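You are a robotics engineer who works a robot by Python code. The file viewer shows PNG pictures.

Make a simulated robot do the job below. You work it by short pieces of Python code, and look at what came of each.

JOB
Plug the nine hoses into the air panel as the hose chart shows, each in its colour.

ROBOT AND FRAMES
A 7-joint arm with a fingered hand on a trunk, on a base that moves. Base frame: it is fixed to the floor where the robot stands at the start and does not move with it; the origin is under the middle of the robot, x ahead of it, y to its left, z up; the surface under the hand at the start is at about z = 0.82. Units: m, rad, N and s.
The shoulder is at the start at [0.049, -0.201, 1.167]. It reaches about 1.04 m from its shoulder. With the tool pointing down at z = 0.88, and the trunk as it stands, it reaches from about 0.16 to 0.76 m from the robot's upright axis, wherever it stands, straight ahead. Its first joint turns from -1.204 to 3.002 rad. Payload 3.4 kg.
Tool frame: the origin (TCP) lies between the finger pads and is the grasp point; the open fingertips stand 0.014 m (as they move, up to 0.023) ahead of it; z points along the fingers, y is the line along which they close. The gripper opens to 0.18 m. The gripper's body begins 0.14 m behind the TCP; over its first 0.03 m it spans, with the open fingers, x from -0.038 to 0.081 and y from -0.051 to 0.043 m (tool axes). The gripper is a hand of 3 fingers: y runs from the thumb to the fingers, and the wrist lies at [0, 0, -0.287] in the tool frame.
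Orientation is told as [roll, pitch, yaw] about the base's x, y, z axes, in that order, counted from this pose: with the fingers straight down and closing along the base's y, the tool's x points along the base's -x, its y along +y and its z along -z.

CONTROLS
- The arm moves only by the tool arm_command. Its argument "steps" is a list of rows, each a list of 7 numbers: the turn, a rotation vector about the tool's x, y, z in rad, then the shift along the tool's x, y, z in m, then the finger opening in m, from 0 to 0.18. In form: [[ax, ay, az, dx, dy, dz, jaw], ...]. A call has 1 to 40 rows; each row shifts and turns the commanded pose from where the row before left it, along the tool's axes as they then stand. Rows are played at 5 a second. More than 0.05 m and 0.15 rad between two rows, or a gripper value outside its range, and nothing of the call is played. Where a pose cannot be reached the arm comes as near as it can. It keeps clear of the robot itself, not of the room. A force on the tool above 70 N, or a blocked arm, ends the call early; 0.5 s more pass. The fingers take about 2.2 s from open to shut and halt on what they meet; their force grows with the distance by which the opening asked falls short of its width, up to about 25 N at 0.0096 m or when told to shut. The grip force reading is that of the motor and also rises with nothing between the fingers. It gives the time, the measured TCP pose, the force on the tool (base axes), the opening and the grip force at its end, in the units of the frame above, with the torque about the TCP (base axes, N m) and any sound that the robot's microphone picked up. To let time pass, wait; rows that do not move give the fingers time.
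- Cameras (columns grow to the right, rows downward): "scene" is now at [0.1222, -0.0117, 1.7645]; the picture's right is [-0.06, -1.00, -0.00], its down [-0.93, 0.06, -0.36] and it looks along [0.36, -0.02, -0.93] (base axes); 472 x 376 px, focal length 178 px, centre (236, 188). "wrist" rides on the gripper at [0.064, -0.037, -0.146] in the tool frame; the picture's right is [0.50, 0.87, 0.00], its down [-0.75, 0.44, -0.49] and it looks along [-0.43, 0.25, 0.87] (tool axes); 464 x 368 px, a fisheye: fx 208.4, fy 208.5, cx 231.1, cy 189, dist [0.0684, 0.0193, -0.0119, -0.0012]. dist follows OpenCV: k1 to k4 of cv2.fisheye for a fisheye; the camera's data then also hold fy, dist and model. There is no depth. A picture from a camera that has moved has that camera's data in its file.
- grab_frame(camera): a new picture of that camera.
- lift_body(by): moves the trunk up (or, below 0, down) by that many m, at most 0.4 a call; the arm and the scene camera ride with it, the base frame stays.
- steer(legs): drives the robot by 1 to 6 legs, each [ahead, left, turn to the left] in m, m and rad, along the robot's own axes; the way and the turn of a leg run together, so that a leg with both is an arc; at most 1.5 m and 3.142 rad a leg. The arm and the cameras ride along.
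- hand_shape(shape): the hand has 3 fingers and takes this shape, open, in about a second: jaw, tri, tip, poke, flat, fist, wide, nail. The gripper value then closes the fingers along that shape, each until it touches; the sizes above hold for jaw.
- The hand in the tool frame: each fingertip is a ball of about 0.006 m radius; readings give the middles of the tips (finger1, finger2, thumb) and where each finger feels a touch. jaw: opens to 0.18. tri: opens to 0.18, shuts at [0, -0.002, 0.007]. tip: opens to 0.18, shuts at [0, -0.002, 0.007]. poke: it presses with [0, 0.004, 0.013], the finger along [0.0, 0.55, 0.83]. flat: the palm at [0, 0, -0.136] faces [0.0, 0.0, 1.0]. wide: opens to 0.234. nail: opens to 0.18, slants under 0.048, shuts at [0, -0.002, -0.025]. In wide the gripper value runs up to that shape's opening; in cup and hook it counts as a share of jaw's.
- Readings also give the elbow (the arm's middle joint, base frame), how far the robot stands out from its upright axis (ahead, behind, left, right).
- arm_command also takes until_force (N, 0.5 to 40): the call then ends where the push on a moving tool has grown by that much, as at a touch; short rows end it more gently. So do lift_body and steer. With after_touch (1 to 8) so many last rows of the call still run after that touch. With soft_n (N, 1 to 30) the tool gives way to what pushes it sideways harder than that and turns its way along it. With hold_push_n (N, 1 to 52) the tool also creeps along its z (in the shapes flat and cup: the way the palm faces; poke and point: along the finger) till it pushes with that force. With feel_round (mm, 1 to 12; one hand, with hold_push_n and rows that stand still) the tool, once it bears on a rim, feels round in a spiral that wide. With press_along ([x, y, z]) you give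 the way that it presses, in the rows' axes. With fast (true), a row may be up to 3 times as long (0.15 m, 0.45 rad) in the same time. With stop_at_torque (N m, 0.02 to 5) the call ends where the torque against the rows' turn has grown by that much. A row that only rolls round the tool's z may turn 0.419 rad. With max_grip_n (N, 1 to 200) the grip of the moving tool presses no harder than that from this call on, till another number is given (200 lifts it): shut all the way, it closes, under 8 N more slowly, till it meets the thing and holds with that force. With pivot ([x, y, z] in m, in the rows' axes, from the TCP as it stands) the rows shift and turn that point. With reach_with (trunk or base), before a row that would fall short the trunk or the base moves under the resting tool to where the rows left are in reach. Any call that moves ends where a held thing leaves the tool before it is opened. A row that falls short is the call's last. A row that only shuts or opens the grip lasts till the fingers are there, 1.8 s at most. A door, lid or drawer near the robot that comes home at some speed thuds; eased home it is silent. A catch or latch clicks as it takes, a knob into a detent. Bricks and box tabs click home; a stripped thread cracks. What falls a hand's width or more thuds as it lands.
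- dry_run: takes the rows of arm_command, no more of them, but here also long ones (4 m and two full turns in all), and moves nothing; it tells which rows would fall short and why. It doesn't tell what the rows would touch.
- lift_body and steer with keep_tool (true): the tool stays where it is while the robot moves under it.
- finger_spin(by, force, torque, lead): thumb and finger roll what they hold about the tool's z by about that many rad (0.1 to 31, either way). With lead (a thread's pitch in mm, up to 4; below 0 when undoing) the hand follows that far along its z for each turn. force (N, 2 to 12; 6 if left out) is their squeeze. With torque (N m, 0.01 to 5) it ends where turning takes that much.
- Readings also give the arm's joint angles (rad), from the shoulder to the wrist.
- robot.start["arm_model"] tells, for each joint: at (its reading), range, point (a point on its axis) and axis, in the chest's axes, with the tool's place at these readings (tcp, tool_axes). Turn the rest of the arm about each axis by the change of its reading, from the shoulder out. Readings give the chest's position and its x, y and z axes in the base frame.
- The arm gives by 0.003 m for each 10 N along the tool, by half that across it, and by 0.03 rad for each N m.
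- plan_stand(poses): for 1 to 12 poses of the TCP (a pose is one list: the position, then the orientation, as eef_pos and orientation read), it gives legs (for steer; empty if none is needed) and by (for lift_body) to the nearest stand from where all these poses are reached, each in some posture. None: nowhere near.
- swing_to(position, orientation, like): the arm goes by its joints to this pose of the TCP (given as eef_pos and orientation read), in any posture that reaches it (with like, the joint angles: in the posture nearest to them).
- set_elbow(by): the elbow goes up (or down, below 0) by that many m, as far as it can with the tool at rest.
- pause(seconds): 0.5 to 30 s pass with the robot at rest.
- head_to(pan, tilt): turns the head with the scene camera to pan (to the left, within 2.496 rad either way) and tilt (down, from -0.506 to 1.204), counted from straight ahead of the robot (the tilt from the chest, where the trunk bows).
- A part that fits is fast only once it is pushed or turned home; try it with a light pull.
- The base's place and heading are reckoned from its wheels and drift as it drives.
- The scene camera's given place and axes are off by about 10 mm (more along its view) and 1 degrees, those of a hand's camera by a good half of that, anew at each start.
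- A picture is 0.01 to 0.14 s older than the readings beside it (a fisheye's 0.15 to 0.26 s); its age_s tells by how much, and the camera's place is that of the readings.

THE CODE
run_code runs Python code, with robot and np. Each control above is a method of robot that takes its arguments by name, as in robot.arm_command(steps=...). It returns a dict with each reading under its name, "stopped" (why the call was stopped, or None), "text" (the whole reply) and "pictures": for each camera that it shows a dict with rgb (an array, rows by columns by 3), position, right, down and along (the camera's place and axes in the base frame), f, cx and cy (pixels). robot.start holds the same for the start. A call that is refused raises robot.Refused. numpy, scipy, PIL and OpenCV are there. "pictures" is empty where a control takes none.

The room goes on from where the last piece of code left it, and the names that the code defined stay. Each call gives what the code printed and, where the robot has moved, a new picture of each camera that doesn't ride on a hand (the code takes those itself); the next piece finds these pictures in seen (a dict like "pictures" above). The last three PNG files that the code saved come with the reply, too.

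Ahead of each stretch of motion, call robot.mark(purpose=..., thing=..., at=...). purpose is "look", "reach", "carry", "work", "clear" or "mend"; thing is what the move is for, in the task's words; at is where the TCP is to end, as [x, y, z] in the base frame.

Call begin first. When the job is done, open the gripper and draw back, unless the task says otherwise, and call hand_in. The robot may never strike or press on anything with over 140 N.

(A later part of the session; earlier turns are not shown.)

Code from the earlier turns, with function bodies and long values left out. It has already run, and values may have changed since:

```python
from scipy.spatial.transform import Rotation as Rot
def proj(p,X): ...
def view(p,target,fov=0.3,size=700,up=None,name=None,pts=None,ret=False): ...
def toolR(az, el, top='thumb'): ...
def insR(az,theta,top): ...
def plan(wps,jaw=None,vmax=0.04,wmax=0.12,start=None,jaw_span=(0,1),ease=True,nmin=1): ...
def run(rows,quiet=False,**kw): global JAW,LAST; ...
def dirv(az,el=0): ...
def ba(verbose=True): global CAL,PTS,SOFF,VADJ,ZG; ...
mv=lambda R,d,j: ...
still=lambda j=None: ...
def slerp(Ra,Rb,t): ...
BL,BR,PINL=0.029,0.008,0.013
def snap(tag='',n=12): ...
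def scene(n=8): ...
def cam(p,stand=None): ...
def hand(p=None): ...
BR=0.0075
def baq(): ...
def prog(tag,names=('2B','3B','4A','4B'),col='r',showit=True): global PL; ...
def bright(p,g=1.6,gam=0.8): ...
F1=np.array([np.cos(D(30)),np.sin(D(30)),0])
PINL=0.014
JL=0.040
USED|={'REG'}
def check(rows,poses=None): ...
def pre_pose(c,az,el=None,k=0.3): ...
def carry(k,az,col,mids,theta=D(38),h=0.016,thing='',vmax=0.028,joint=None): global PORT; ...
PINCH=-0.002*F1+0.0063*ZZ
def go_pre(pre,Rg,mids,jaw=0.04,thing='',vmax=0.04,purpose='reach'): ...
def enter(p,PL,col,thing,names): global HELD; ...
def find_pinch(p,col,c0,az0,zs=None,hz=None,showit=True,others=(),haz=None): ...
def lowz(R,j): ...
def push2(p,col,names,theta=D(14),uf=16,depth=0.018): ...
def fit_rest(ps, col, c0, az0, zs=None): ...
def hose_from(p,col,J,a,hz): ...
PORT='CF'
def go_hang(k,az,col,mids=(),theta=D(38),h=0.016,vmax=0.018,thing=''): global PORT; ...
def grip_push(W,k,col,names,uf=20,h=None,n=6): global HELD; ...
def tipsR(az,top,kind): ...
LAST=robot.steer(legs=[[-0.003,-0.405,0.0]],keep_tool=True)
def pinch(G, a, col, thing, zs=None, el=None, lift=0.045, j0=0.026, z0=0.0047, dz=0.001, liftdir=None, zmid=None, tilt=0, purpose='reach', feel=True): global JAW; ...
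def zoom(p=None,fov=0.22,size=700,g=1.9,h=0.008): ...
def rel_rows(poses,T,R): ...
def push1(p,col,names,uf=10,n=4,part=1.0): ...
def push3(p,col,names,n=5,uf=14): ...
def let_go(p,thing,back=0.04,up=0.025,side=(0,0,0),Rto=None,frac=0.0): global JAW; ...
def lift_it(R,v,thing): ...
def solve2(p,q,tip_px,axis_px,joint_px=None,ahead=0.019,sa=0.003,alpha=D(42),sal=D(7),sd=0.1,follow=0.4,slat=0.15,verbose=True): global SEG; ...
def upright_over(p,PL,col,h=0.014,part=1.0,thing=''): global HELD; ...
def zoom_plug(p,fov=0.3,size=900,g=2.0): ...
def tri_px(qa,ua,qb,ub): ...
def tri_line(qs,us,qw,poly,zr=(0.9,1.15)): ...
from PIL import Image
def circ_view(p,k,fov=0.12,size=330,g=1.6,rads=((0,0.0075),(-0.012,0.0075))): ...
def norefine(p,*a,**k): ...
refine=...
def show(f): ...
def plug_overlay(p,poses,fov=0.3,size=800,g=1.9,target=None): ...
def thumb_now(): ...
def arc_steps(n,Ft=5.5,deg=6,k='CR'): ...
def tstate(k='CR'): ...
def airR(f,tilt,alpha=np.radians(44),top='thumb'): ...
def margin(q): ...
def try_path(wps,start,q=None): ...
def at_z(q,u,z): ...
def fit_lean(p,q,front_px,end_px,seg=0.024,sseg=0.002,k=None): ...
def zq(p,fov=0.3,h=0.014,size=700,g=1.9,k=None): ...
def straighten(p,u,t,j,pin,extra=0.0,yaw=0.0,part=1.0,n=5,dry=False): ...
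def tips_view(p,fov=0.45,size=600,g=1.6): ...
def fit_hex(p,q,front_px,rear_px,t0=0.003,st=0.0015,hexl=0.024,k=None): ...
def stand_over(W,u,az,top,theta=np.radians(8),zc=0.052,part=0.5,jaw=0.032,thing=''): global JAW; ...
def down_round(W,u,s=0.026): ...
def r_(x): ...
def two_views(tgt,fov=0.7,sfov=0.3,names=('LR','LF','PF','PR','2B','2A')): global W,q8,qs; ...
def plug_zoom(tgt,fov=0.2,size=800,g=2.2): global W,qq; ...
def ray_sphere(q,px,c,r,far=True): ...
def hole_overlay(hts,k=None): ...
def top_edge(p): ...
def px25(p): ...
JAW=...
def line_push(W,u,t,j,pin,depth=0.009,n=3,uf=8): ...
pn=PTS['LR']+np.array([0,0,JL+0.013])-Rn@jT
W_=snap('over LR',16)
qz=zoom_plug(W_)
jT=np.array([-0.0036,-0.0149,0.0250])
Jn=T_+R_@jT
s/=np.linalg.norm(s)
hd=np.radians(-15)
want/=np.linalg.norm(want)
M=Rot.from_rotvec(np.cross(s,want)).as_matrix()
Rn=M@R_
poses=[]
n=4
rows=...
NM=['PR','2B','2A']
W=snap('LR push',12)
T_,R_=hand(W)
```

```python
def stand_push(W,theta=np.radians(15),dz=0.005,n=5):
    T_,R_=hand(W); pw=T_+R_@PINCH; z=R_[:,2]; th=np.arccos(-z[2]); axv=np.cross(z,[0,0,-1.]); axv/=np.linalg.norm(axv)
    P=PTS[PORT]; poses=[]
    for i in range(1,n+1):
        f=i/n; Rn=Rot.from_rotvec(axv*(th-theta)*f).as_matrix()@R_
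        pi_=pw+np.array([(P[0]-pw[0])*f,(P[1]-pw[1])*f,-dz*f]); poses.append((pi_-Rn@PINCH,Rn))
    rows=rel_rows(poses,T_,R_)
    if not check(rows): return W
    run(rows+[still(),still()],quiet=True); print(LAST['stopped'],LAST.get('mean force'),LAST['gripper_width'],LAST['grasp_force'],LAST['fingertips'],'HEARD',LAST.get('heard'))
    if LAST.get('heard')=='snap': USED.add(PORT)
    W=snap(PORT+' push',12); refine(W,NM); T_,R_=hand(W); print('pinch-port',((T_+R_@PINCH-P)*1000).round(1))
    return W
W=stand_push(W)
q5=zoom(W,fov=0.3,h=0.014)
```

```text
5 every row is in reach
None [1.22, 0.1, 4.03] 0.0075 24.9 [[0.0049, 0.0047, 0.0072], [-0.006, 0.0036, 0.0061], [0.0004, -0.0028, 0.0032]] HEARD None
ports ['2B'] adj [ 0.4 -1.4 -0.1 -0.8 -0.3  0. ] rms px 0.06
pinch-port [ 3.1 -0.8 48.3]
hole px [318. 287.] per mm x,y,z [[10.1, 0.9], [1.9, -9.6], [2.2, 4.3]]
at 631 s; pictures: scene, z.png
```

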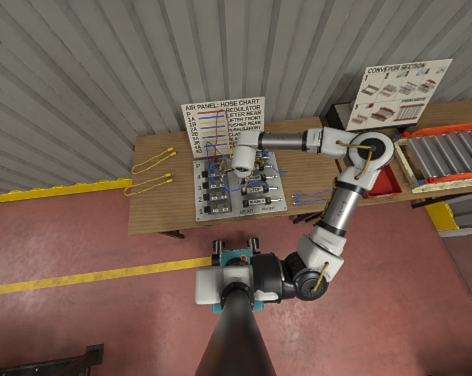

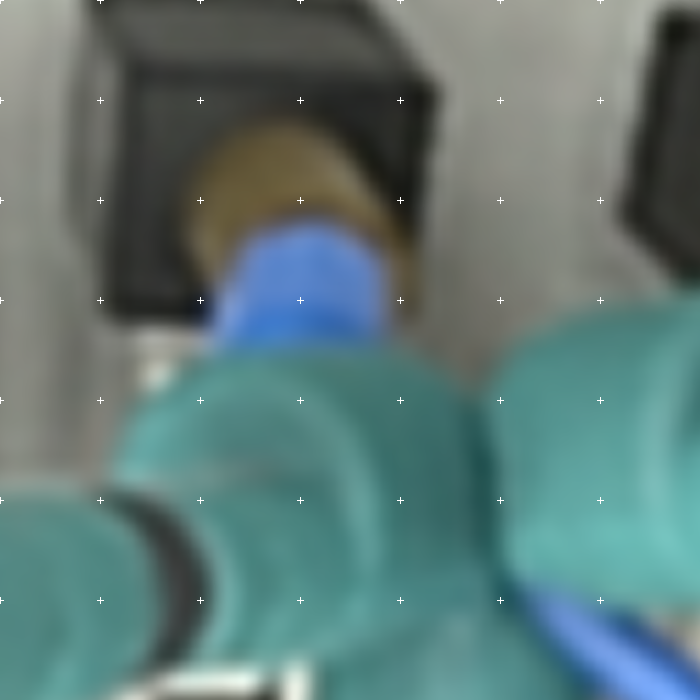

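```python
for f in [tstate, arc_steps, stand_push, push3, push1, zoom, enter, let_go, mv, still, rel_rows, run]:
    try:
        show(f)
    except Exception as e:
        print(f, e)
    print('-----')
```

```text
l1 =>('F', 'F') u @ =>Fa
18: print 'v' v 1000 * .round 1 call1 'r %.1f lean %.1f Fa %.1f' r 1000 * np .degrees np .arccos u 2 binary_subscr call1 call1 Fa T3 % 'Flat' ('F', 'Fa') u * - .round 1 call1 'touch' LAST .get 'touch' call1 LAST .get 'heard' call1 call8
19: snap 'arc' 16 call2 =>W zoom W 0.36 800 0.02 ('fov', 'size', 'h') call4
20: W return_value
-----
stand_push
2: hand W call1 unpack_sequence =>('T_', 'R_') ('T_', 'R_') PINCH @ + =>('pw', 'R_') None None build_slice 2 T2 binary_subscr =>z np .arccos z 2 binary_subscr unary_negative call1 =>th np .cross z L0 (0, 0, -1.0) call2 =>('axv', 'axv') np .linalg .norm axv call1 /= =>axv
3: PTS PORT binary_subscr =>P L0 =>poses
4: range 1 n 1 + call2 get_iter for_iter:to L2 =>i
5: ('i', 'n') / =>f Rot .from_rotvec ('axv', 'th') theta - * f * call1 .as_matrix call0 R_ @ =>Rn
6: pw np .array P 0 binary_subscr pw 0 binary_subscr - f * P 1 binary_subscr pw 1 binary_subscr - f * dz unary_negative f * L3 call1 + =>('pi_', 'poses') .append ('pi_', 'Rn') PINCH @ - Rn T2 call1 jump_backward:to L1
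4: end_for
7: rel_rows ('poses', 'T_') R_ call3 =>rows
8: check rows call1 pop_jump_if_true:to L3 W return_value
9: run rows still call0 still call0 L2 + True ('quiet',) call2 print LAST 'stopped' binary_subscr LAST .get 'mean force' call1 LAST 'gripper_width' binary_subscr LAST 'grasp_force' binary_subscr LAST 'fingertips' binary_subscr 'HEARD' LAST .get 'heard' call1 call7
10: LAST .get 'heard' call1 'snap' compare_op:bool(==) pop_jump_if_false:to L4 USED .add PORT call1
11: snap PORT ' push' + 12 call2 =>W refine W NM call2 hand W call1 unpack_sequence =>('T_', 'R_') print 'pinch-port' ('T_', 'R_') PINCH @ + P - 1000 * .round 1 call1 call2
12: W return_value
-----
push3
2: hand p call1 unpack_sequence =>('T', 'R')
3: run mv R L0 (0, 0, -0.002) JAW call3 L1 n * still call0 still call0 L2 + True uf ('quiet', 'until_force') call3 print LAST 'stopped' binary_subscr LAST .get 'mean force' call1 LAST 'contact_force' binary_subscr LAST 'gripper_width' binary_subscr LAST 'grasp_force' binary_subscr 'HEARD' LAST .get 'heard' call1 call7
4: LAST .get 'heard' call1 'snap' compare_op:bool(==) pop_jump_if_false:to L1 USED .add PORT call1
5: prog PORT ' push' + ('names', 'col') ('names', 'col') call3 =>W hand W call1 unpack_sequence =>('T', 'R') print 'pinch-port' ('T', 'R') PINCH @ + PTS PORT binary_subscr - 1000 * .round 1 call1 LAST 'fingertips' binary_subscr call3 W return_value
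-----
push1
7: hand p call1 unpack_sequence =>('T', 'R') PTS PORT binary_subscr =>('Pp', 'T') R PINCH @ + Pp - =>v np .cross v np .linalg .norm v call1 / L0 (0, 0, 1.0) call2 part * =>ax print 'lean' np .degrees np .linalg .norm ax call1 call1 .round 1 call1 v 1000 * .round 1 call1 call3
8: L0 =>poses
9: (1, 2, 3) get_iter for_iter:to L2 =>i
10: Rot .from_rotvec ('ax', 'i') * 3 / call1 .as_matrix call0 =>('M', 'poses') .append ('Pp', 'M') ('T', 'Pp') - @ + 0 0 0.0011 i * L3 - ('M', 'R') @ T2 call1 jump_backward:to L1
9: end_for
11: rel_rows ('poses', 'T') R call3 mv poses -1 binary_subscr 1 binary_subscr L0 (0, 0, -0.002) JAW call3 L1 n * + =>rows
12: check rows call1 pop_jump_if_true:to L3 p return_value
13: run rows still call0 still call0 L2 + True uf ('quiet', 'until_force') call3 print LAST 'stopped' binary_subscr LAST .get 'mean force' call1 LAST 'contact_force' binary_subscr LAST 'gripper_width' binary_subscr LAST 'grasp_force' binary_subscr 'HEARD' LAST .get 'heard' call1 call7
14: LAST .get 'heard' call1 'snap' compare_op:bool(==) pop_jump_if_false:to L4 USED .add PORT call1
15: prog PORT ' push' + ('names', 'col') ('names', 'col') call3 =>W hand W call1 unpack_sequence =>('T', 'R') print 'pinch-port' ('T', 'R') PINCH @ + PTS PORT binary_subscr - 1000 * .round 1 call1 LAST 'fingertips' binary_subscr call3 W return_value
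-----
zoom
4: snap 'zoom' 24 call2 =>Wz
5: p pop_jump_if_none:to L1 p .get 'adj' call1 pop_jump_if_none:to L1 p 'adj' binary_subscr Wz 'adj' =>None
6: view bright deconv cam Wz call1 1.0 12 call3 g call2 PTS PORT binary_subscr 0 0 h L3 + ('fov', 'size') True ('ret',) call5 =>qz Image .fromarray gridded qz 'rgb' binary_subscr call1 call1 .save 'z.png' call1
7: print 'hole px' proj qz PTS PORT binary_subscr call2 .round call0 'per mm x,y,z' range 3 call1 get_iter i swap L0 swap get_iter for_iter:to L3 =>i proj qz PTS PORT binary_subscr np .eye 3 call1 i binary_subscr 0.001 * + call2 proj qz PTS PORT binary_subscr call2 - .round 1 call1 .tolist call0 list_append jump_backward:to L2 end_for swap =>i call4 qz return_value
None: swap
7: swap =>i reraise
-----
enter
4: hand p call1 unpack_sequence =>('T', 'R') toT ('PL', 'T') R call3 =>HELD
5: robot .mark 'work' ('thing', 'T') PTS PORT binary_subscr + L0 (0, 0, 0.014) - PL 0 binary_subscr PL 1 binary_subscr BL 2 / PINL + * + - get_iter v swap L0 swap get_iter for_iter:to L2 =>v float v call1 list_append jump_backward:to L1 end_for swap =>v ('purpose', 'thing', 'at') call3
6: run enter_rows ('p', 'PL') call2 still call0 still call0 L2 + True ('quiet',) call2 print LAST 'stopped' binary_subscr LAST .get 'mean force' call1 LAST 'gripper_width' binary_subscr LAST 'grasp_force' binary_subscr call4
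7: prog PORT ' enter' + ('names', 'col') ('names', 'col') call3 return_value
None: swap
5: swap =>v reraise
-----
let_go
3: hand p call1 unpack_sequence =>('T', 'R') max 0 LAST .get 'mean force' call1 copy pop_jump_if_true:to L1 LAST 'contact_force' binary_subscr 2 binary_subscr call2 0.0003 * =>fz
4: mv R 0 0 fz 0.001 + L3 0.022 call3 mv ('R', 'R') None None build_slice 2 T2 binary_subscr unary_negative 0.005 * L0 (0, 0, 0.002) + 0.036 call3 L2 =>r1 0.036 =>JAW T L0 (0, 0, 0.003) + R None None build_slice 2 T2 binary_subscr 0.005 * - =>T1
5: ('T1', 'R') None None build_slice 2 T2 binary_subscr back * - 0 0 up L3 + np .array side call1 + =>('a', 'Rto') pop_jump_if_not_none:to L2 R jump_forward:to L3 slerp ('R', 'Rto') frac call3 =>Rn
6: plan ('T1', 'R') None None build_slice 2 T2 binary_subscr back * 0.55 * - 0 0 up 0.3 * L3 + slerp ('R', 'Rn') 0.2 call3 T2 ('a', 'Rn') T2 L2 ('T1', 'R') T2 0.022 0.12 ('start', 'vmax', 'wmax') call4 unpack_sequence =>('rows', '_')
7: check ('r1', 'rows') + call1 pop_jump_if_true:to L4 return_const:None
8: robot .mark 'clear' ('thing', 'a') get_iter v swap L0 swap get_iter for_iter:to L6 =>v float v call1 list_append jump_backward:to L5 end_for swap =>v ('purpose', 'thing', 'at') call3 run ('r1', 'rows') + still call0 L1 2 * + True ('quiet',) call2 print LAST 'stopped' binary_subscr LAST 'eef_pos' binary_subscr LAST .get 'heard' call1 LAST 'joint angles' binary_subscr call4
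9: snap 'released' 8 call2 =>W refine W call1 W return_value
None: swap
8: swap =>v reraise
-----
<lambda>
5: 0 0 0 L3 R .T np .array d float call2 @ get_iter v swap L0 swap get_iter for_iter:to L2 =>v float v call1 list_append jump_backward:to L1 end_for swap =>v float j call1 list_append return_value
None: swap
5: swap =>v reraise
-----
<lambda>
6: 0 0 0 0 0 0 float j pop_jump_if_not_none:to L1 JAW call1 L7 return_value j call1 L7 return_value
-----
rel_rows
2: L0 =>rows
3: poses get_iter for_iter:to L4 unpack_sequence =>('Tn', 'Rn')
4: rows .append L0 Rot .from_matrix R .T Rn @ call1 .as_rotvec call0 R .T ('Tn', 'T') - @ JAW list_append call6 get_iter v swap L0 swap get_iter for_iter:to L3 =>v float v call1 list_append jump_backward:to L2 end_for swap =>v call1 ('Tn', 'Rn') =>('R', 'T') jump_backward:to L1
3: end_for
5: rows return_value
None: swap
4: swap =>v reraise
-----
run
41: range 0 len rows call1 40 call3 get_iter for_iter:to L3 =>i
42: robot .arm_command () 'steps' ('rows', 'i') i 40 + binary_slice build_map kw dict_merge call1 =>LAST ('rows', 'i') i 40 + binary_slice -1 binary_subscr 6 binary_subscr =>JAW
43: LAST 'stopped' binary_subscr pop_jump_if_true:to L2 jump_backward:to L1 jump_forward:to L4
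41: end_for
44: quiet pop_jump_if_true:to L5 print '\n' .join <code> make_function LAST 'text' binary_subscr .split '\n' call1 get_iter call0 call1 call1
45: LAST return_value
-----
at 631 s; pictures: none, as the robot has not moved
```

```python
for f in [tstate, arc_steps, prog, check, snap, refine, carry, pinch, lift_it, pre_pose, go_pre, find_pinch]:
    try:
        show(f)
    except Exception as e:
        print(f, e)
    print('-----')
print(PINCH, F1, BL, BR, JL, PINL, JAW)
print(LAST['text'])
q5=zoom(W,fov=0.36,size=800,h=0.02)
```

```text
ry_subscr round P 2 binary_subscr 4 call2 call6
13: LAST 'stopped' binary_subscr pop_jump_if_false:to L16 return_const:False
14: 0 =>corr
15: feel pop_jump_if_false:to L22 zmid pop_jump_if_not_none:to L22
16: range 2 call1 get_iter for_iter:to L19 =>k
17: fz 0.6 compare_op:bool(>) pop_jump_if_false:to L18 jump_forward:to L20
18: run mv Rg L0 (0, 0, -0.0015) j0 call3 still j0 call1 still j0 call1 L3 True ('quiet',) call2 LAST 'mean force' binary_subscr 2 binary_subscr =>fz print '  lower' LAST 'mean force' binary_subscr LAST 'eef_pos' binary_subscr 2 binary_subscr call3 jump_backward:to L17
16: end_for
19: fz 9 compare_op:bool(>) pop_jump_if_false:to L21 print 'blocked' call1 return_const:False
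20: max fz 2 - -1.5 call2 0.0003 * =>corr
21: np .linspace j0 0.007 5 call3 =>js np .linspace 0 dz unary_negative 5 call3 np .array js get_iter j swap L0 swap get_iter for_iter:to L24 =>j lowz Rg j call2 list_append jump_backward:to L23 end_for swap =>j call1 - =>zz zz 1 None copy copy copy binary_slice corr += swap swap swap =>None
22: run range 4 call1 get_iter i swap L0 swap get_iter for_iter:to L26 =>i mv Rg 0 0 zz i 1 + binary_subscr zz i binary_subscr - L3 js i 1 + binary_subscr call3 list_append jump_backward:to L25 end_for swap =>i still 0.003 call1 L1 2 * + True ('quiet',) call2 print LAST 'stopped' binary_subscr 'w' LAST 'gripper_width' binary_subscr 'grip' LAST 'grasp_force' binary_subscr 'F' LAST 'contact_force' binary_subscr LAST 'fingertips' binary_subscr LAST 'clock' binary_subscr call9
23: LAST 'stopped' binary_subscr pop_jump_if_true:to L27 LAST 'gripper_width' binary_subscr 0.004 compare_op:bool(<) pop_jump_if_true:to L27 LAST 'grasp_force' binary_subscr 9 compare_op:bool(<) pop_jump_if_false:to L28 return_const:False
24: np .array liftdir pop_jump_if_none:to L29 liftdir jump_forward:to L30 L0 (0, 0, 1.0) call1 lift * =>v
25: robot .mark 'carry' thing P v + get_iter x swap L0 swap get_iter for_iter:to L32 =>x float x call1 list_append jump_backward:to L31 end_for swap =>x ('purpose', 'thing', 'at') call3
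26: run (0.15, 0.33, 0.34, 0.18) get_iter w swap L0 swap get_iter for_iter:to L34 =>w mv Rg v w * JAW call3 list_append jump_backward:to L33 end_for swap =>w still call0 still call0 L2 + True ('quiet',) call2 print LAST 'stopped' binary_subscr 'w' LAST 'gripper_width' binary_subscr 'grip' LAST 'grasp_force' binary_subscr LAST 'fingertips' binary_subscr LAST 'joint angles' binary_subscr call7
27: snap 'lifted' call1 =>W
28: Image .fromarray tview W 0.9 500 1.3 ('fov', 'size', 'g') call4 'rgb' binary_subscr call1 .save 'a.png' call1 return_const:True
None: swap
5: swap =>i reraise
None: swap
12: swap =>v reraise
None: swap
21: swap =>j reraise
None: swap
22: swap =>i reraise
None: swap
25: swap =>x reraise
None: swap
26: swap =>w reraise
-----
lift_it
6: np .array LAST 'eef_pos' binary_subscr call1 =>T np .array v call1 =>v robot .mark 'carry' ('thing', 'T') v + get_iter x swap L0 swap get_iter for_iter:to L2 =>x float x call1 list_append jump_backward:to L1 end_for swap =>x ('purpose', 'thing', 'at') call3
7: run (0.15, 0.33, 0.34, 0.18) get_iter w swap L0 swap get_iter for_iter:to L4 =>w mv ('R', 'v') w * JAW call3 list_append jump_backward:to L3 end_for swap =>w still call0 still call0 L2 + True ('quiet',) call2 print LAST 'stopped' binary_subscr 'w' LAST 'gripper_width' binary_subscr 'grip' LAST 'grasp_force' binary_subscr LAST 'fingertips' binary_subscr LAST 'joint angles' binary_subscr call7
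8: snap 'lifted' call1 =>W Image .fromarray tview W 0.9 500 1.3 ('fov', 'size', 'g') call4 'rgb' binary_subscr call1 .save 'a.png' call1 W return_value
None: swap
6: swap =>x reraise
None: swap
7: swap =>w reraise
-----
pre_pose
16: toolR ('az', 'el') copy pop_jump_if_true:to L1 PICK_EL TOP call3 =>Rg np .array c float call2 dirv az call1 0.012 * - =>('G', 'c') 2 binary_subscr 0.012 + G 2 =>None
17: ('G', 'Rg') CT k * @ + Rg T2 return_value
-----
go_pre
2: hand call0 unpack_sequence =>('T', 'R')
3: mids get_iter m swap L0 swap get_iter for_iter:to L2 =>m np .array m None 3 binary_slice float call2 slerp ('R', 'Rg') m 3 binary_subscr call3 T2 list_append jump_backward:to L1 end_for swap =>m pre L0 (0, 0, 0.02) + slerp ('R', 'Rg') 0.97 call3 T2 ('pre', 'Rg') T2 L2 + =>wps
4: plan ('wps', 'jaw') ('T', 'R') T2 vmax 0.135 ('jaw', 'start', 'vmax', 'wmax') call5 unpack_sequence =>('rows', 'poses')
5: check ('rows', 'poses') call2 pop_jump_if_true:to L3 return_const:None
6: robot .mark ('purpose', 'thing') pre get_iter v swap L0 swap get_iter for_iter:to L5 =>v float v call1 list_append jump_backward:to L4 end_for swap =>v ('purpose', 'thing', 'at') call3
7: run rows still jaw call1 L1 2 * + True ('quiet',) call2 print LAST 'stopped' binary_subscr LAST 'eef_pos' binary_subscr LAST .get 'heard' call1 call3
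8: snap 'pre' 12 call2 =>('W', 'W') return_value
None: swap
3: swap =>m reraise
None: swap
6: swap =>v reraise
-----
find_pinch
6: zs pop_jump_if_not_none:to L1 ZT jump_forward:to L2 zs =>('zs', 'zs') 0.007 + =>z cam p call1 =>q
7: fit_flat q L1 others ('col', 'c0') ('az0', 'z') ('z',) call5 unpack_sequence =>('x', 'cost') np .array x 0 binary_subscr x 1 binary_subscr z L3 call1 =>c dirv x 2 binary_subscr call1 =>('d', 'c') d JL PINL - BL 2 / - * - =>J
8: haz pop_jump_if_not_none:to L3 x 2 binary_subscr jump_forward:to L4 haz =>a hz pop_jump_if_none:to L5 hz jump_forward:to L6 zs 0.0055 + =>('hz', 'J') L1 =>pts
9: range 4 call1 get_iter for_iter:to L13 =>i
10: pts -1 binary_subscr dirv a call1 i 0 compare_op:bool(==) pop_jump_if_false:to L8 0.012 jump_forward:to L9 0.006 * - =>X hz X 2 =>None ridge ('q', 'col') X a hz call5 =>X
11: np .linalg .norm X call1 0.1 compare_op:bool(<) pop_jump_if_false:to L10 print 'hose hidden at' i call2 pts -1 binary_subscr dirv a call1 0.006 * - =>X
12: pts .append X call1 pts 0 binary_subscr X - =>v i 0 compare_op:bool(>) pop_jump_if_false:to L11 np .arctan2 v 1 binary_subscr v 0 binary_subscr call2 jump_forward:to L12 a =>a jump_backward:to L7
9: end_for
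13: np .array pts call1 =>pts pts 0 binary_subscr pts -1 binary_subscr - =>v np .arctan2 v 1 binary_subscr v 0 binary_subscr call2 =>a pts 2 binary_subscr dirv a call1 J pts 2 binary_subscr - dirv a call1 @ BEHIND - 0.0045 - * + =>G
14: print 'plug' c .round 4 call1 'az %.0f hose az %.0f' np .degrees x 2 binary_subscr call1 np .degrees a call1 T2 % 'pinch' G .round 4 call1 'cost' round cost 1 call2 call7
15: showit pop_jump_if_false:to L18
16: np .cross L0 (0, 0, 1.0) dirv a call1 call2 =>l (1, -1) get_iter s swap L0 swap get_iter for_iter:to L15 =>s G s l * 0.016 * + dirv a call1 0.003 * - L0 (0, 0, 0.002) + 0.0064 T2 list_append jump_backward:to L14 end_for =>f =>s
17: Image .fromarray overlay ('q', 'c') d T2 L1 G 0.6 560 pts get_iter X swap L0 swap get_iter for_iter:to L17 =>X X 0.001 T2 list_append jump_backward:to L16 end_for swap =>X G 0.003 T2 L1 + f + 1.2 ('target', 'fov', 'size', 'pts', 'g') call7 call1 .save 'a.png' call1
18: G a T2 return_value
None: swap
16: swap =>s reraise
None: swap
17: swap =>X reraise
-----
[3.6739404e-19 2.0000000e-03 6.3000000e-03] [-1.8369702e-16 -1.0000000e+00  0.0000000e+00] 0.029 0.0075 0.04 0.014 0.003
clock: 631.0
eef_pos: [0.5969, -0.0184, 0.9366]
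orientation: [0.255, 0.058, -1.888]
contact_force: [1.7, -0.1, 4.4]
mean force: [1.22, 0.1, 4.03]
wrist_torque: [0.04, 0.05, -0.01]
gripper_width: 0.0075
grasp_force: 24.9
shape: jaw
fingertips: [[0.0049, 0.0047, 0.0072], [-0.006, 0.0036, 0.0061], [0.0004, -0.0028, 0.0032]]
joint angles: [2.213, 0.527, -2.086, 1.962, -1.471, 1.173, -1.475]
elbow: [0.4443, -0.3294, 1.3452]
joints allow a turn about the tool's z of: [4.538, -1.396]
trunk travel left (down, up): [-0.282, 0.26]
robot x, y, heading: [0.0942, 0.0423, -0.01]
stands out: [0.541, 0.287, 0.261, 0.454]
chest position: [0.1255, 0.037, 1.1757]
chest axes: [[0.9959, -0.0031, -0.0909], [0.0034, 1.0, 0.0034], [0.0909, -0.0037, 0.9959]]
head pan, tilt: [-0.065, 1.201]
hole px [356. 313.] per mm x,y,z [[9.6, 0.9], [1.8, -9.1], [2.0, 4.0]]
at 631 s; pictures: z.png
```

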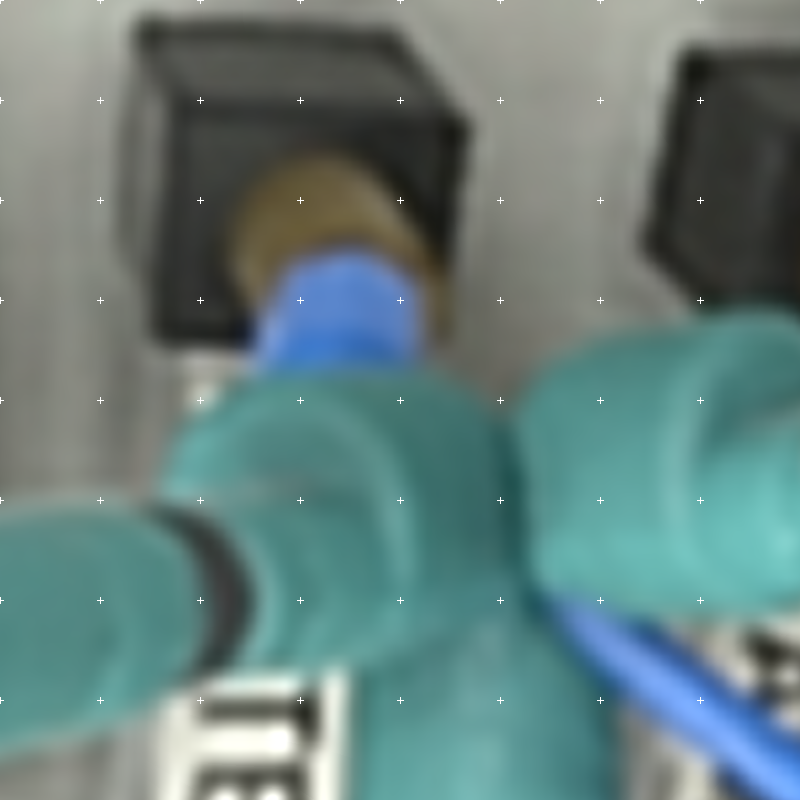

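```python
for f in [tstate, arc_steps]:
    show(f); print('-----')
T_,R_=hand(W)
print(T_,R_.round(3))
P_=PTS['LR']
for nm,t in zip(['f1','f2','th'],LAST['fingertips']):
    print(nm,((T_+R_@np.array(t)-P_)*1000).round(1))
c=cam(W); print(((c['position']-P_)*1000).round(1))
Image.fromarray(bright(c,1.2)['rgb']).resize((928,736),Image.BICUBIC).save('a.png')
```

```text
tstate
2: thumb_now call0 unpack_sequence =>('W', 'T_') =>('R_', 'B') B PTS k binary_subscr - =>v
3: np .array LAST .get 'mean force' call1 copy pop_jump_if_true:to L1 LAST 'contact_force' binary_subscr call1 =>F
4: LAST .get 'touch' call1 =>('t', 't') pop_jump_if_false:to L2 t 2 binary_subscr jump_forward:to L3 None =>t
5: None =>nrm
6: t pop_jump_if_none:to L4
7: R_ np .array t call1 np .array LAST 'fingertips' binary_subscr 2 binary_subscr call1 - @ =>('dd', 'dd') =>nrm
8: print 'ball' v 1000 * .round 1 call1 'F' F 'contact off' nrm pop_jump_if_not_none:to L5 None jump_forward:to L6 nrm 1000 * .round 1 call1 'tip' LAST 'fingertips' binary_subscr 2 binary_subscr LAST .get 'heard' call1 call9
9: ('R_', 'v') ('F', 'nrm') T4 return_value
-----
arc_steps
5: range n call1 get_iter extended_arg for_iter:to L5 =>i
6: thumb_now call0 unpack_sequence =>('W', 'T_') =>('R_', 'B') B PTS k binary_subscr - =>v np .linalg .norm v call1 =>('r', 'v') r / =>u
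7: np .array LAST .get 'mean force' call1 copy pop_jump_if_true:to L2 LAST 'contact_force' binary_subscr call1 =>('F', 'F') u @ =>Fa
8: np .degrees np .arccos u 2 binary_subscr call1 call1 =>ang
9: print 'v' v 1000 * .round 1 call1 'r %.1f lean %.1f Fa %.1f' r 1000 * ('ang', 'Fa') T3 % 'Flat' ('F', 'Fa') u * - .round 1 call1 'touch' LAST .get 'touch' call1 call7
10: ang 2 compare_op:bool(<) pop_jump_if_false:to L3 jump_forward:to L6
11: np .cross u L0 (0, 0, 1.0) call2 =>('axv', 'axv') np .linalg .norm axv call1 /= =>axv
12: np .clip ('Fa', 'Ft') - 0.0004 * -0.0018 0.0008 call3 =>dr
13: Rot .from_rotvec axv np .radians min ('deg', 'ang') call2 call1 * call1 .as_matrix call0 u @ r dr + * =>v2
14: run mv R_ v2 v - JAW call3 still call0 still call0 L3 True ('quiet',) call2
15: LAST 'stopped' binary_subscr pop_jump_if_true:to L4 extended_arg jump_backward:to L1 print LAST 'stopped' binary_subscr call1 jump_forward:to L6
5: end_for
16: thumb_now call0 unpack_sequence =>('W', 'T_') =>('R_', 'B') B PTS k binary_subscr - =>v np .linalg .norm v call1 =>('r', 'v') r / =>u
17: np .array LAST .get 'mean force' call1 copy pop_jump_if_true:to L7 LAST 'contact_force' binary_subscr call1 =>('F', 'F') u @ =>Fa
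18: print 'v' v 1000 * .round 1 call1 'r %.1f lean %.1f Fa %.1f' r 1000 * np .degrees np .arccos u 2 binary_subscr call1 call1 Fa T3 % 'Flat' ('F', 'Fa') u * - .round 1 call1 'touch' LAST .get 'touch' call1 LAST .get 'heard' call1 call8
19: snap 'arc' 16 call2 =>W zoom W 0.36 800 0.02 ('fov', 'size', 'h') call4
20: W return_value
-----
[ 0.59760105 -0.01962122  0.93609472] [[ 0.312  0.915  0.257]
 [ 0.949 -0.315 -0.027]
 [ 0.056  0.252 -0.966]]
f1 [ 7.4  2.9 48.4]
f2 [ 2.7 -7.  48.5]
th [-1.9  1.1 50.1]
[-56.8  81.1 196.2]
Traceback (most recent call last):
  File "code324", line 9, in <module>
    Image.fromarray(bright(c,1.2)['rgb']).resize((928,736),Image.BICUBIC).save('a.png')
    ~~~~~~~~~~~~~~~^^^^^^^^^^^^^^^^^^^^^^
TypeError: Cannot handle this data type: (1, 1, 3), <f4
at 631 s; pictures: none, as the robot has not moved
```

```python
def sv(p,name='a.png',s=2):
    a=np.clip(p['rgb'],0,255).astype(np.uint8)
    Image.fromarray(a).resize((a.shape[1]*s,a.shape[0]*s),Image.BICUBIC).save(name)
sv(bright(c,1.2),'a.png')
show(scene); show(view); show(ray_sphere); show(tips_view)
```

```text
scene
14: grab 'scene' n call2 =>p CUR p 'stand' =>None p return_value
view
8: np .asarray p 'position' binary_subscr call1 =>o np .asarray target call1 o - =>a np .linalg .norm a call1 =>('dist', 'a') dist / =>a
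9: up pop_jump_if_not_none:to L1 np .asarray p 'down' binary_subscr call1 unary_negative jump_forward:to L2 np .asarray up float call2 =>up
10: np .cross ('a', 'up') call2 =>('r', 'r') np .linalg .norm r call1 /= =>r np .cross ('a', 'r') call2 =>d
11: size 2 / np .tan fov 2 / call1 / =>f
12: np .meshgrid np .arange size call1 size 2 / - np .arange size call1 size 2 / - call2 unpack_sequence =>('U', 'V')
13: ('o', 'a') + U (Ellipsis, None) binary_subscr f / r * + V (Ellipsis, None) binary_subscr f / d * + =>P
14: proj p P call2 .astype np .float32 call1 =>uv
15: np .clip cv2 .remap np .asarray p 'rgb' binary_subscr np .float32 call2 uv (Ellipsis, 0) binary_subscr uv (Ellipsis, 1) binary_subscr cv2 .INTER_CUBIC call4 0 255 call3 .astype np .uint8 call1 .copy call0 =>im
16: dict ('o', 'r') ('d', 'a') ('f', 'size') 2 / size 2 / im ('position', 'right', 'down', 'along', 'f', 'cx', 'cy', 'rgb') call8 =>q
17: pts pop_jump_if_none:to L5
18: pts get_iter for_iter:to L4 unpack_sequence =>X =>rad
19: proj q X call2 =>u cv2 .circle im int round u 0 binary_subscr call1 call1 int round u 1 binary_subscr call1 call1 T2 max 1 int round rad f * np .linalg .norm X o - call1 / call1 call1 call2 (255, 0, 255) 1 call5 jump_backward:to L3
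18: end_for
20: name pop_jump_if_false:to L6 Image .fromarray im call1 .save name call1
21: ret pop_jump_if_false:to L7 q return_value im return_value
ray_sphere
9: np .array q 'position' binary_subscr call1 =>C ray ('q', 'px') call2 =>('d', 'd') np .linalg .norm d call1 /= =>('d', 'd') ('C', 'c') - @ =>('b', 'C') c - ('C', 'c') - @ ('r', 'r') * - =>c_
10: ('C', 'd') b unary_negative far pop_jump_if_false:to L1 1 jump_forward:to L2 -1 np .sqrt max ('b', 'b') * c_ - 0 call2 call1 * + * + return_value
tips_view
2: hand p call1 unpack_sequence =>('T_', 'R_') view bright cam p call1 g call2 ('T_', 'R_') np .array L0 (0, 0, 0.008) call1 @ + ('fov', 'size') True ('fov', 'size', 'ret') call5 =>q
3: np .ascontiguousarray np .asarray q 'rgb' binary_subscr call1 .astype np .uint8 call1 call1 =>im
4: p 'tips' binary_subscr get_iter for_iter:to L2 =>t
5: ('T_', 'R_') np .array t call1 @ + =>X proj ('q', 'X') call2 =>u 0.006 q 'f' binary_subscr * np .linalg .norm X np .array q 'position' binary_subscr call1 - call1 / =>r
6: cv2 .circle im int u 0 binary_subscr call1 int u 1 binary_subscr call1 T2 int r call1 (255, 0, 255) 1 call5 jump_backward:to L1
4: end_for
7: im return_value
at 631 s; pictures: a.png
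```

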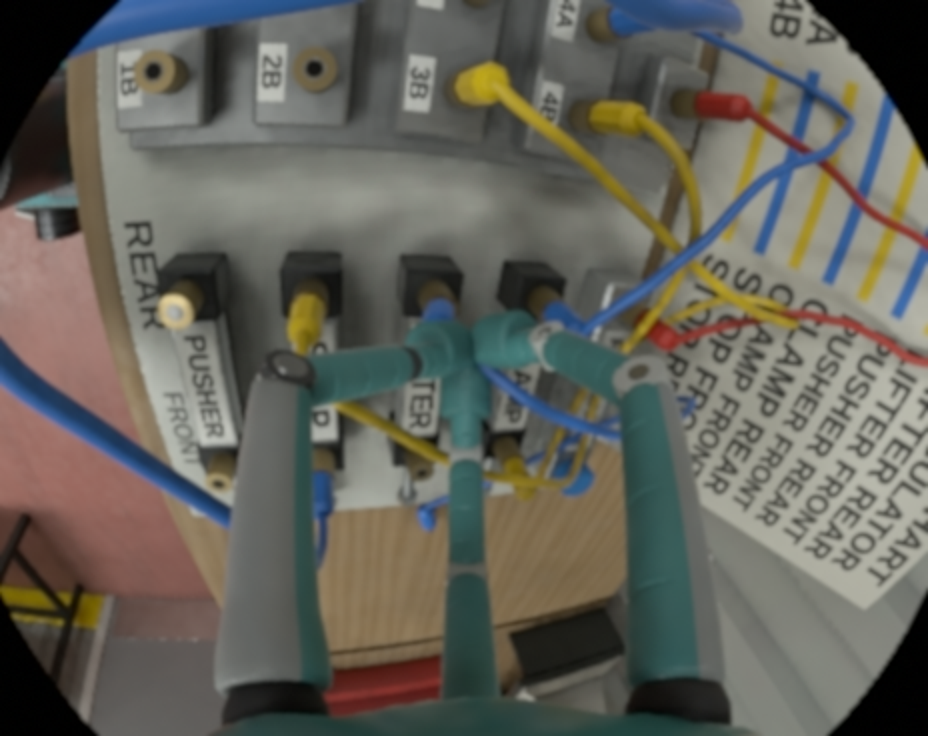

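```python
T_,R_=hand(W)
robot.mark(purpose='work',thing='blue plug into LIFTER REAR',at=[float(v) for v in T_+np.array([0.007,-0.0005,0])])
rows=[mv(R_,[0.0018,-0.0001,0],JAW)]*4
run(rows+[still(),still()],quiet=True)
print(LAST['stopped'],LAST.get('mean force'),LAST['gripper_width'],LAST['fingertips'],LAST.get('heard'))
W=snap('LR up',12); refine(W,NM)
T_,R_=hand(W); print(((T_+R_@PINCH-PTS['LR'])*1000).round(1))
q5=zoom(W,fov=0.36,size=800,h=0.02)
```

```text
None [-0.81, -0.24, 4.24] 0.0076 [[0.0049, 0.0047, 0.0072], [-0.006, 0.0036, 0.0061], [0.0004, -0.0028, 0.0032]] None
ports ['2B'] adj [-1.1 -0.1  0.1 -0.1  0.7  0.1] rms px 0.05
[ 7.1 -0.6 47.5]
hole px [359. 312.] per mm x,y,z [[9.7, 0.9], [1.7, -9.2], [1.9, 4.1]]
at 632 s; pictures: scene, z.png
```

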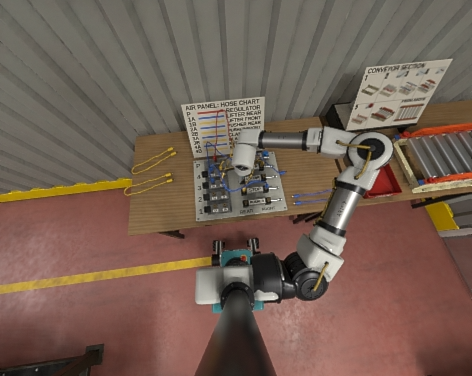

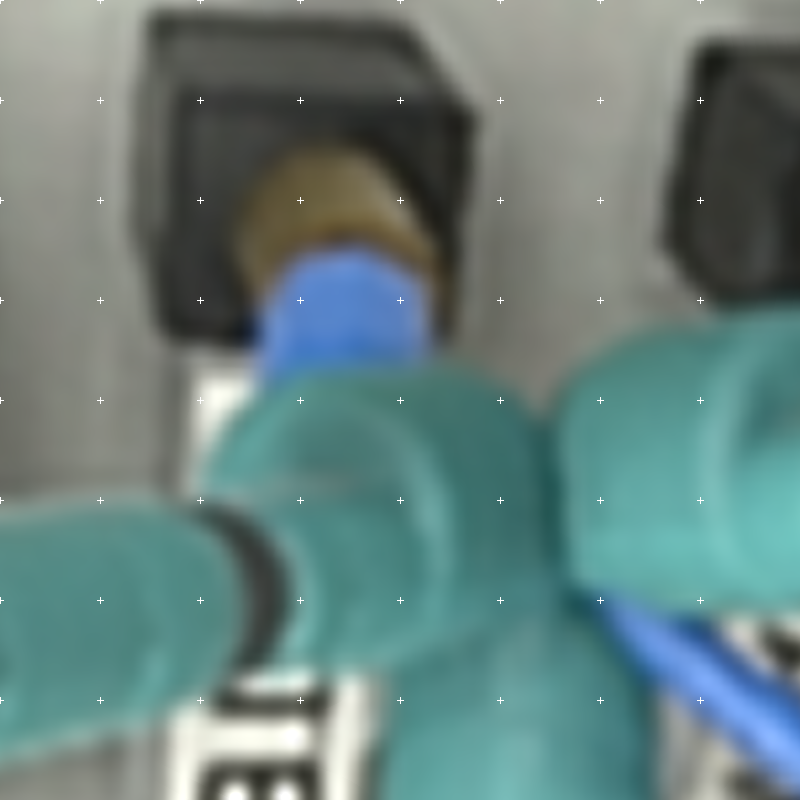

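```python
for f in [stand_over, down_round, grip_push, fit_hex]:
    show(f); print('-----')
import inspect
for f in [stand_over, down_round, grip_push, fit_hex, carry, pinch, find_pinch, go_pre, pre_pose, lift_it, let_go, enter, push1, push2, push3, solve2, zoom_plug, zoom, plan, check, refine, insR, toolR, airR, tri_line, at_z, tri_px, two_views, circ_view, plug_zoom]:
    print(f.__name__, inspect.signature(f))
print(SEG)
```

```text
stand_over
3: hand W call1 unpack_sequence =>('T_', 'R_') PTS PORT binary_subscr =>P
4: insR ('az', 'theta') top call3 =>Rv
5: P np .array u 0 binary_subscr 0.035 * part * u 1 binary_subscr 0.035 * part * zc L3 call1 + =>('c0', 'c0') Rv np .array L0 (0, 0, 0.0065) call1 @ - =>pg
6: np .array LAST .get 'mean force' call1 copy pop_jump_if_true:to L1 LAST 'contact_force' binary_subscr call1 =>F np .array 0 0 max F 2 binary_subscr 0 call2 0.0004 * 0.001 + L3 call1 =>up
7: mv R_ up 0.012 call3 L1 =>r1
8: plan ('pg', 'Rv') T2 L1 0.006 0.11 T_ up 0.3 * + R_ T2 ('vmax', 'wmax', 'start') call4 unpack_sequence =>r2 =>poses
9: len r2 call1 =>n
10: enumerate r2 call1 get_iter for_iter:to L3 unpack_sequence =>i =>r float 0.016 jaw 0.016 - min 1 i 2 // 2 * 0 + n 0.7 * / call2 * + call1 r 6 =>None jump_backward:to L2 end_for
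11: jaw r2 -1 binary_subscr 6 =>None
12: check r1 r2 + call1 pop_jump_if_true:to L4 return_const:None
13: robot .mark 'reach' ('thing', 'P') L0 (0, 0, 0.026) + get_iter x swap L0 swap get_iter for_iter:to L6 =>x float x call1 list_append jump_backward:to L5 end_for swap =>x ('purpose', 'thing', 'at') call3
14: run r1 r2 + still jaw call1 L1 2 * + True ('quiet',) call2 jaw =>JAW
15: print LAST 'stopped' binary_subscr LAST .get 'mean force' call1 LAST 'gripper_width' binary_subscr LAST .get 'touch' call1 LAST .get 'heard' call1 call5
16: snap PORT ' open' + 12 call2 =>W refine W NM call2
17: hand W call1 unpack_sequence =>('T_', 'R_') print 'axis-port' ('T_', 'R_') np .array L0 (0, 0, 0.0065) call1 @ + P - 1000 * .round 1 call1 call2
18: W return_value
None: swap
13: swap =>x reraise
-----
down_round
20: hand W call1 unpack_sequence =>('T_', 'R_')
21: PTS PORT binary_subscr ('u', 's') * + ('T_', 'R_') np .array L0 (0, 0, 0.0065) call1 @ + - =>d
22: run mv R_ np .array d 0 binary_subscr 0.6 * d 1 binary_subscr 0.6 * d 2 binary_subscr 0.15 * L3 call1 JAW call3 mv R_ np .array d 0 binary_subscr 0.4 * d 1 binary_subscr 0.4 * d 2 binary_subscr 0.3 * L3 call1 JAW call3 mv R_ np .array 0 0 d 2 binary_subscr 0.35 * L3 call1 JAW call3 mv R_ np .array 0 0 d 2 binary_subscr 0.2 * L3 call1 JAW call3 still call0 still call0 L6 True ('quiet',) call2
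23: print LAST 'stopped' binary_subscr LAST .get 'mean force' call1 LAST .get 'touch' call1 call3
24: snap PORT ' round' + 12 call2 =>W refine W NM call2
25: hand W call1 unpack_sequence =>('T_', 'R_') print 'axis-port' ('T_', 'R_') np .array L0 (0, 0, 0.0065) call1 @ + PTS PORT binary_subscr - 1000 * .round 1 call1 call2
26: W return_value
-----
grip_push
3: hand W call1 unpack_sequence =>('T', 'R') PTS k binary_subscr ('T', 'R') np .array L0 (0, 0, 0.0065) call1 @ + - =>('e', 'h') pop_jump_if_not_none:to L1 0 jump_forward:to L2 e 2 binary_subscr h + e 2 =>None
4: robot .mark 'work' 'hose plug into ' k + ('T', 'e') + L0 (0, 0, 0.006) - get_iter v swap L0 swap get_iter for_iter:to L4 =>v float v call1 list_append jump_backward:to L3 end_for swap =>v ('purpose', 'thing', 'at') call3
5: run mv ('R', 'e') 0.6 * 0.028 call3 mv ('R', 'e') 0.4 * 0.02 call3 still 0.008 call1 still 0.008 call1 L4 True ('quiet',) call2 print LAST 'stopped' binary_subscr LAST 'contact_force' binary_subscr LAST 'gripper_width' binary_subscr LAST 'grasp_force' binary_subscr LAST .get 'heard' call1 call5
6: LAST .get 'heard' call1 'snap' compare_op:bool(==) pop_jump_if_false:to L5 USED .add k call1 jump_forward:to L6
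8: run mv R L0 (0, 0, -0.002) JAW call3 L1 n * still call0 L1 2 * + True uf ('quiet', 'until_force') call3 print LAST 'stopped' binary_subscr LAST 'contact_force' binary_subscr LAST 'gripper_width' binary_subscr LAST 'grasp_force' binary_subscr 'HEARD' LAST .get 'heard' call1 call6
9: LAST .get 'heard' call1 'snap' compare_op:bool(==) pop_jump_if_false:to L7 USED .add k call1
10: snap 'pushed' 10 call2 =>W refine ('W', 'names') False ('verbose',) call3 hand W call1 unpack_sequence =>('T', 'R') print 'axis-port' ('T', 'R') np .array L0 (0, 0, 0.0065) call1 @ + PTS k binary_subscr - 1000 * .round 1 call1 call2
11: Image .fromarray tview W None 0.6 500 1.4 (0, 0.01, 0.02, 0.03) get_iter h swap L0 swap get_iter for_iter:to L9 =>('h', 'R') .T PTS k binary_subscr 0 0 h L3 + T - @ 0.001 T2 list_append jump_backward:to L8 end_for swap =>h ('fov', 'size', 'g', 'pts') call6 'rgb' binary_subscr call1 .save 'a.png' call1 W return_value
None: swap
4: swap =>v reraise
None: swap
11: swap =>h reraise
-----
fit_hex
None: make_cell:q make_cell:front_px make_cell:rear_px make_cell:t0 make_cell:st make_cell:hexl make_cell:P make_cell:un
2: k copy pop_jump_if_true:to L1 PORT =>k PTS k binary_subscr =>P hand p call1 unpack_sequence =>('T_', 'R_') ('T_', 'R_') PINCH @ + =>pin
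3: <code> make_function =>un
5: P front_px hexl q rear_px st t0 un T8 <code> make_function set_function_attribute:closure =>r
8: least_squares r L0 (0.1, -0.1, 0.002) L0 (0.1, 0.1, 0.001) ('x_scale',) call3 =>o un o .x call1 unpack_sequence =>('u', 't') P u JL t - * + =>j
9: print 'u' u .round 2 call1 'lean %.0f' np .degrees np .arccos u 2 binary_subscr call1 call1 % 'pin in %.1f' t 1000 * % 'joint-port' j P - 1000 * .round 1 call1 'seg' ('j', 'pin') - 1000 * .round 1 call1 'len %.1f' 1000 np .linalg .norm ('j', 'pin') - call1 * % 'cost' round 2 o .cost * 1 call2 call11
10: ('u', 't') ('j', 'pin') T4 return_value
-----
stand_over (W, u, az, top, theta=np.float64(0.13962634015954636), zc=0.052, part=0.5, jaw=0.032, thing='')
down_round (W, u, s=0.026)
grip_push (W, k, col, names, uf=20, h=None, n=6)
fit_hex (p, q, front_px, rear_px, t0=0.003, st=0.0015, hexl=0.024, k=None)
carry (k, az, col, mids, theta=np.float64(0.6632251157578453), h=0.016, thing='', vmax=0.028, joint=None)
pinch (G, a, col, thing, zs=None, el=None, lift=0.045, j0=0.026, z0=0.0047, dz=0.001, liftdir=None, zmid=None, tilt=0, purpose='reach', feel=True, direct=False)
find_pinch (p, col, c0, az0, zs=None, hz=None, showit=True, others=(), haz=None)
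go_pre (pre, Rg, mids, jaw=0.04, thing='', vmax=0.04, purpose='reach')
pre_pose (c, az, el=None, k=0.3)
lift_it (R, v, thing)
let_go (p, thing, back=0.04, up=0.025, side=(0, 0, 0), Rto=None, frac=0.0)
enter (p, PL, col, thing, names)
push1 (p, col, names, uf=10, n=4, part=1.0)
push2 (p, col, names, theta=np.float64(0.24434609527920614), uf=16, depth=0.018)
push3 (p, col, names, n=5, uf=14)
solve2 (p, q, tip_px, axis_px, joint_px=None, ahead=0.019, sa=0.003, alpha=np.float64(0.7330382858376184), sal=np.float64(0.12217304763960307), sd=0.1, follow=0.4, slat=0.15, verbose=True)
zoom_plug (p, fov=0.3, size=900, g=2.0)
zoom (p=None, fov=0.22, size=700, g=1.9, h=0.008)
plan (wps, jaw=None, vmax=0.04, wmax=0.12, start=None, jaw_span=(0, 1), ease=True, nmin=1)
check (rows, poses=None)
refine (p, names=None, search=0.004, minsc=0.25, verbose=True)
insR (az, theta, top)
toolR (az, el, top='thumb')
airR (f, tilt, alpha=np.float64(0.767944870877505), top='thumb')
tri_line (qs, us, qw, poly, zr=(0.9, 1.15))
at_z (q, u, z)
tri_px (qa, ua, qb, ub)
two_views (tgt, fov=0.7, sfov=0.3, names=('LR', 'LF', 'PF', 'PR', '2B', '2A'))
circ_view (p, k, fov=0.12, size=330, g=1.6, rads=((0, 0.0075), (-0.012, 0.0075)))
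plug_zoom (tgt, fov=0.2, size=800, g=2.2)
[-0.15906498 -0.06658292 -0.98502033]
at 632 s; pictures: none, as the robot has not moved
```

```python
u=np.array([-0.26,0,0.965])
W=stand_over(W,u,np.radians(-15),'thumb',theta=np.radians(9),zc=0.047,part=0.3,jaw=0.036,thing='blue plug in LIFTER REAR')
q5=zoom(W,fov=0.4,size=800,h=0.02)
sv(bright(cam(W),1.2),'a.png')
```

```text
3 every row is in reach
None [-0.02, 0.0, 0.39] 0.0383 None None
ports ['2B'] adj [-0.3 -0.4 -0.  -0.4  0.3  0.1] rms px 0.03
axis-port [-1.5 -0.4 47.4]
hole px [375. 320.] per mm x,y,z [[8.5, 1.7], [2.4, -8.0], [1.1, 3.7]]
at 634 s; pictures: scene, z.png, a.png
```

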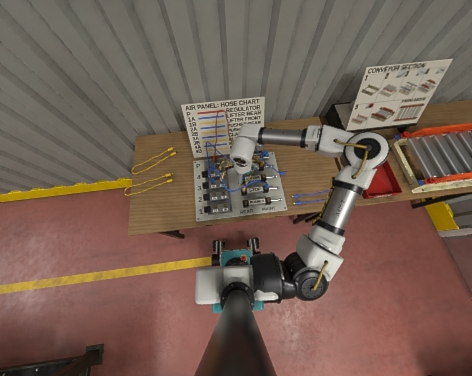

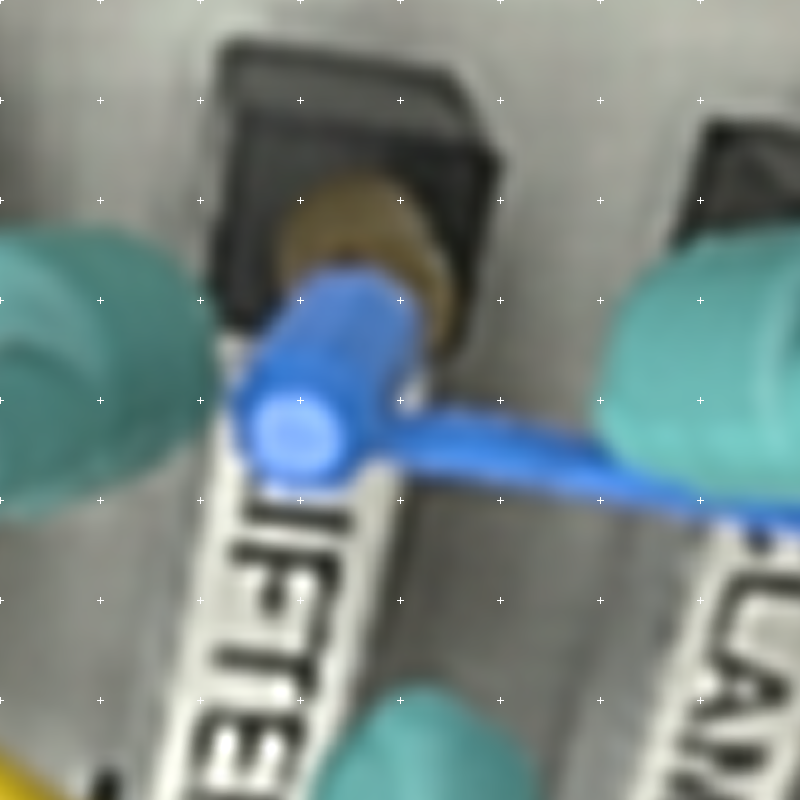

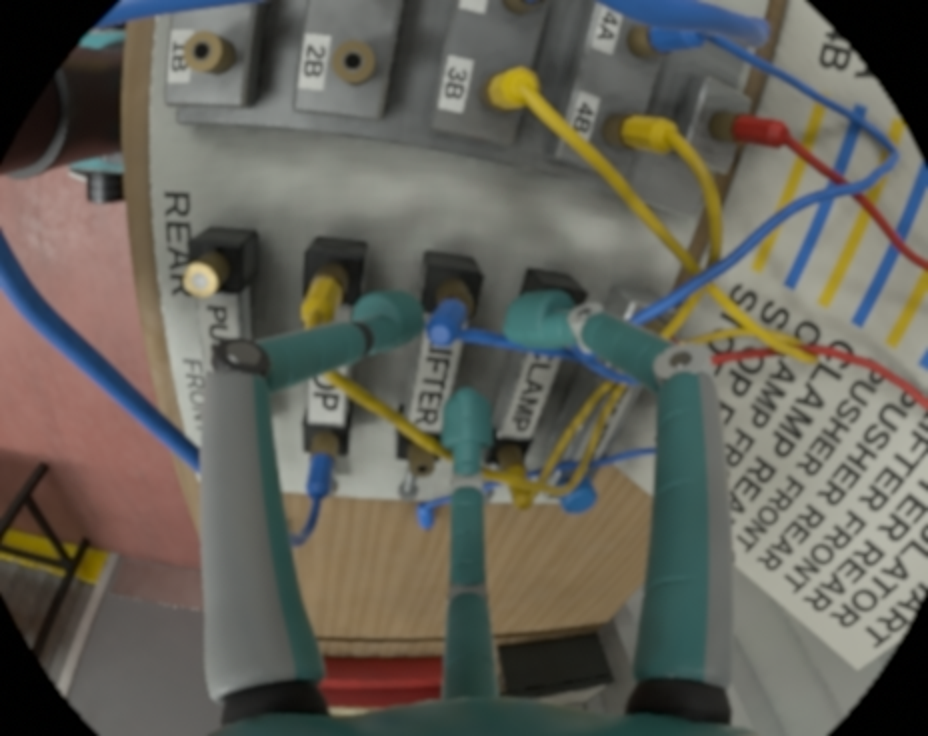

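```python
P_=PTS['LR']
for r in (0.029,0.031,0.033,0.036):
    X=ray_sphere(q5,np.array([296,432.]),P_,r)
    u=(X-P_)/r
    print(r,u.round(2),'front px',proj(q5,P_+u*(r-0.029)).round(),'rear',proj(q5,P_+u*(r-0.005)).round())
print(LAST['joint angles'])
```

```text
0.029 [-0.05 -0.82 -0.57] front px [375. 320.] rear [309. 414.]
0.031 [-0.03 -0.8  -0.6 ] front px [370. 328.] rear [308. 416.]
0.033 [-0.02 -0.78 -0.63] front px [365. 335.] rear [307. 417.]
0.036 [ 0.   -0.75 -0.66] front px [358. 344.] rear [306. 418.]
[2.176, 0.522, -2.068, 1.874, -1.367, 1.232, -1.653]
at 634 s; pictures: none, as the robot has not moved
```

```python
for r in (0.029,0.031,0.033,0.036):
    X=ray_sphere(q5,np.array([296,432.]),P_,r,False)
    u=(X-P_)/r
    print(r,u.round(2),'front px',proj(q5,P_+u*(r-0.029)).round(),'rear',proj(q5,P_+u*(r-0.005)).round())
```

```text
0.029 [-0.38 -0.09  0.92] front px [375. 320.] rear [311. 411.]
0.031 [-0.37 -0.05  0.93] front px [371. 326.] rear [310. 412.]
0.033 [-0.36 -0.02  0.93] front px [367. 332.] rear [310. 413.]
0.036 [-0.35  0.03  0.94] front px [362. 339.] rear [309. 414.]
at 634 s; pictures: none, as the robot has not moved
```

```python
T_,R_=hand(W)
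Rv=insR(np.radians(-2),np.radians(8),'thumb')
c1=P_+np.array([-0.005,-0.0005,0.039]); c2=P_+np.array([-0.005,-0.0005,0.0235])
ax=np.array([0,0,0.0065])
rows,poses=plan([(c1-slerp(R_,Rv,0.9)@ax,slerp(R_,Rv,0.9)),(c2-Rv@ax,Rv)],start=(T_,R_),vmax=0.007,wmax=0.11)
for r in rows: r[6]=0.036
print(len(rows),check(rows,poses))
robot.mark(purpose='reach',thing='blue plug in LIFTER REAR',at=[float(v) for v in c2-Rv@ax])
run(rows+[still(),still()],quiet=True); print(LAST['stopped'],LAST.get('mean force'),LAST.get('touch'))
W=snap('LR round',12); refine(W,NM)
T_,R_=hand(W); print(((T_+R_@ax-P_)*1000).round(1))
q5=zoom(W,fov=0.45,size=800,h=0.02)
```

```text
7 every row is in reach | model: end [ 1.91  0.63 -1.8   1.88 -1.54  1.39 -1.87] err 0.0000
7 True
None [-0.38, -0.01, -0.22] None
no ports
[-6.2  1.3 24.9]
hole px [374. 314.] per mm x,y,z [[7.5, 3.2], [4.1, -7.0], [1.2, 4.0]]
at 636 s; pictures: scene, z.png
```

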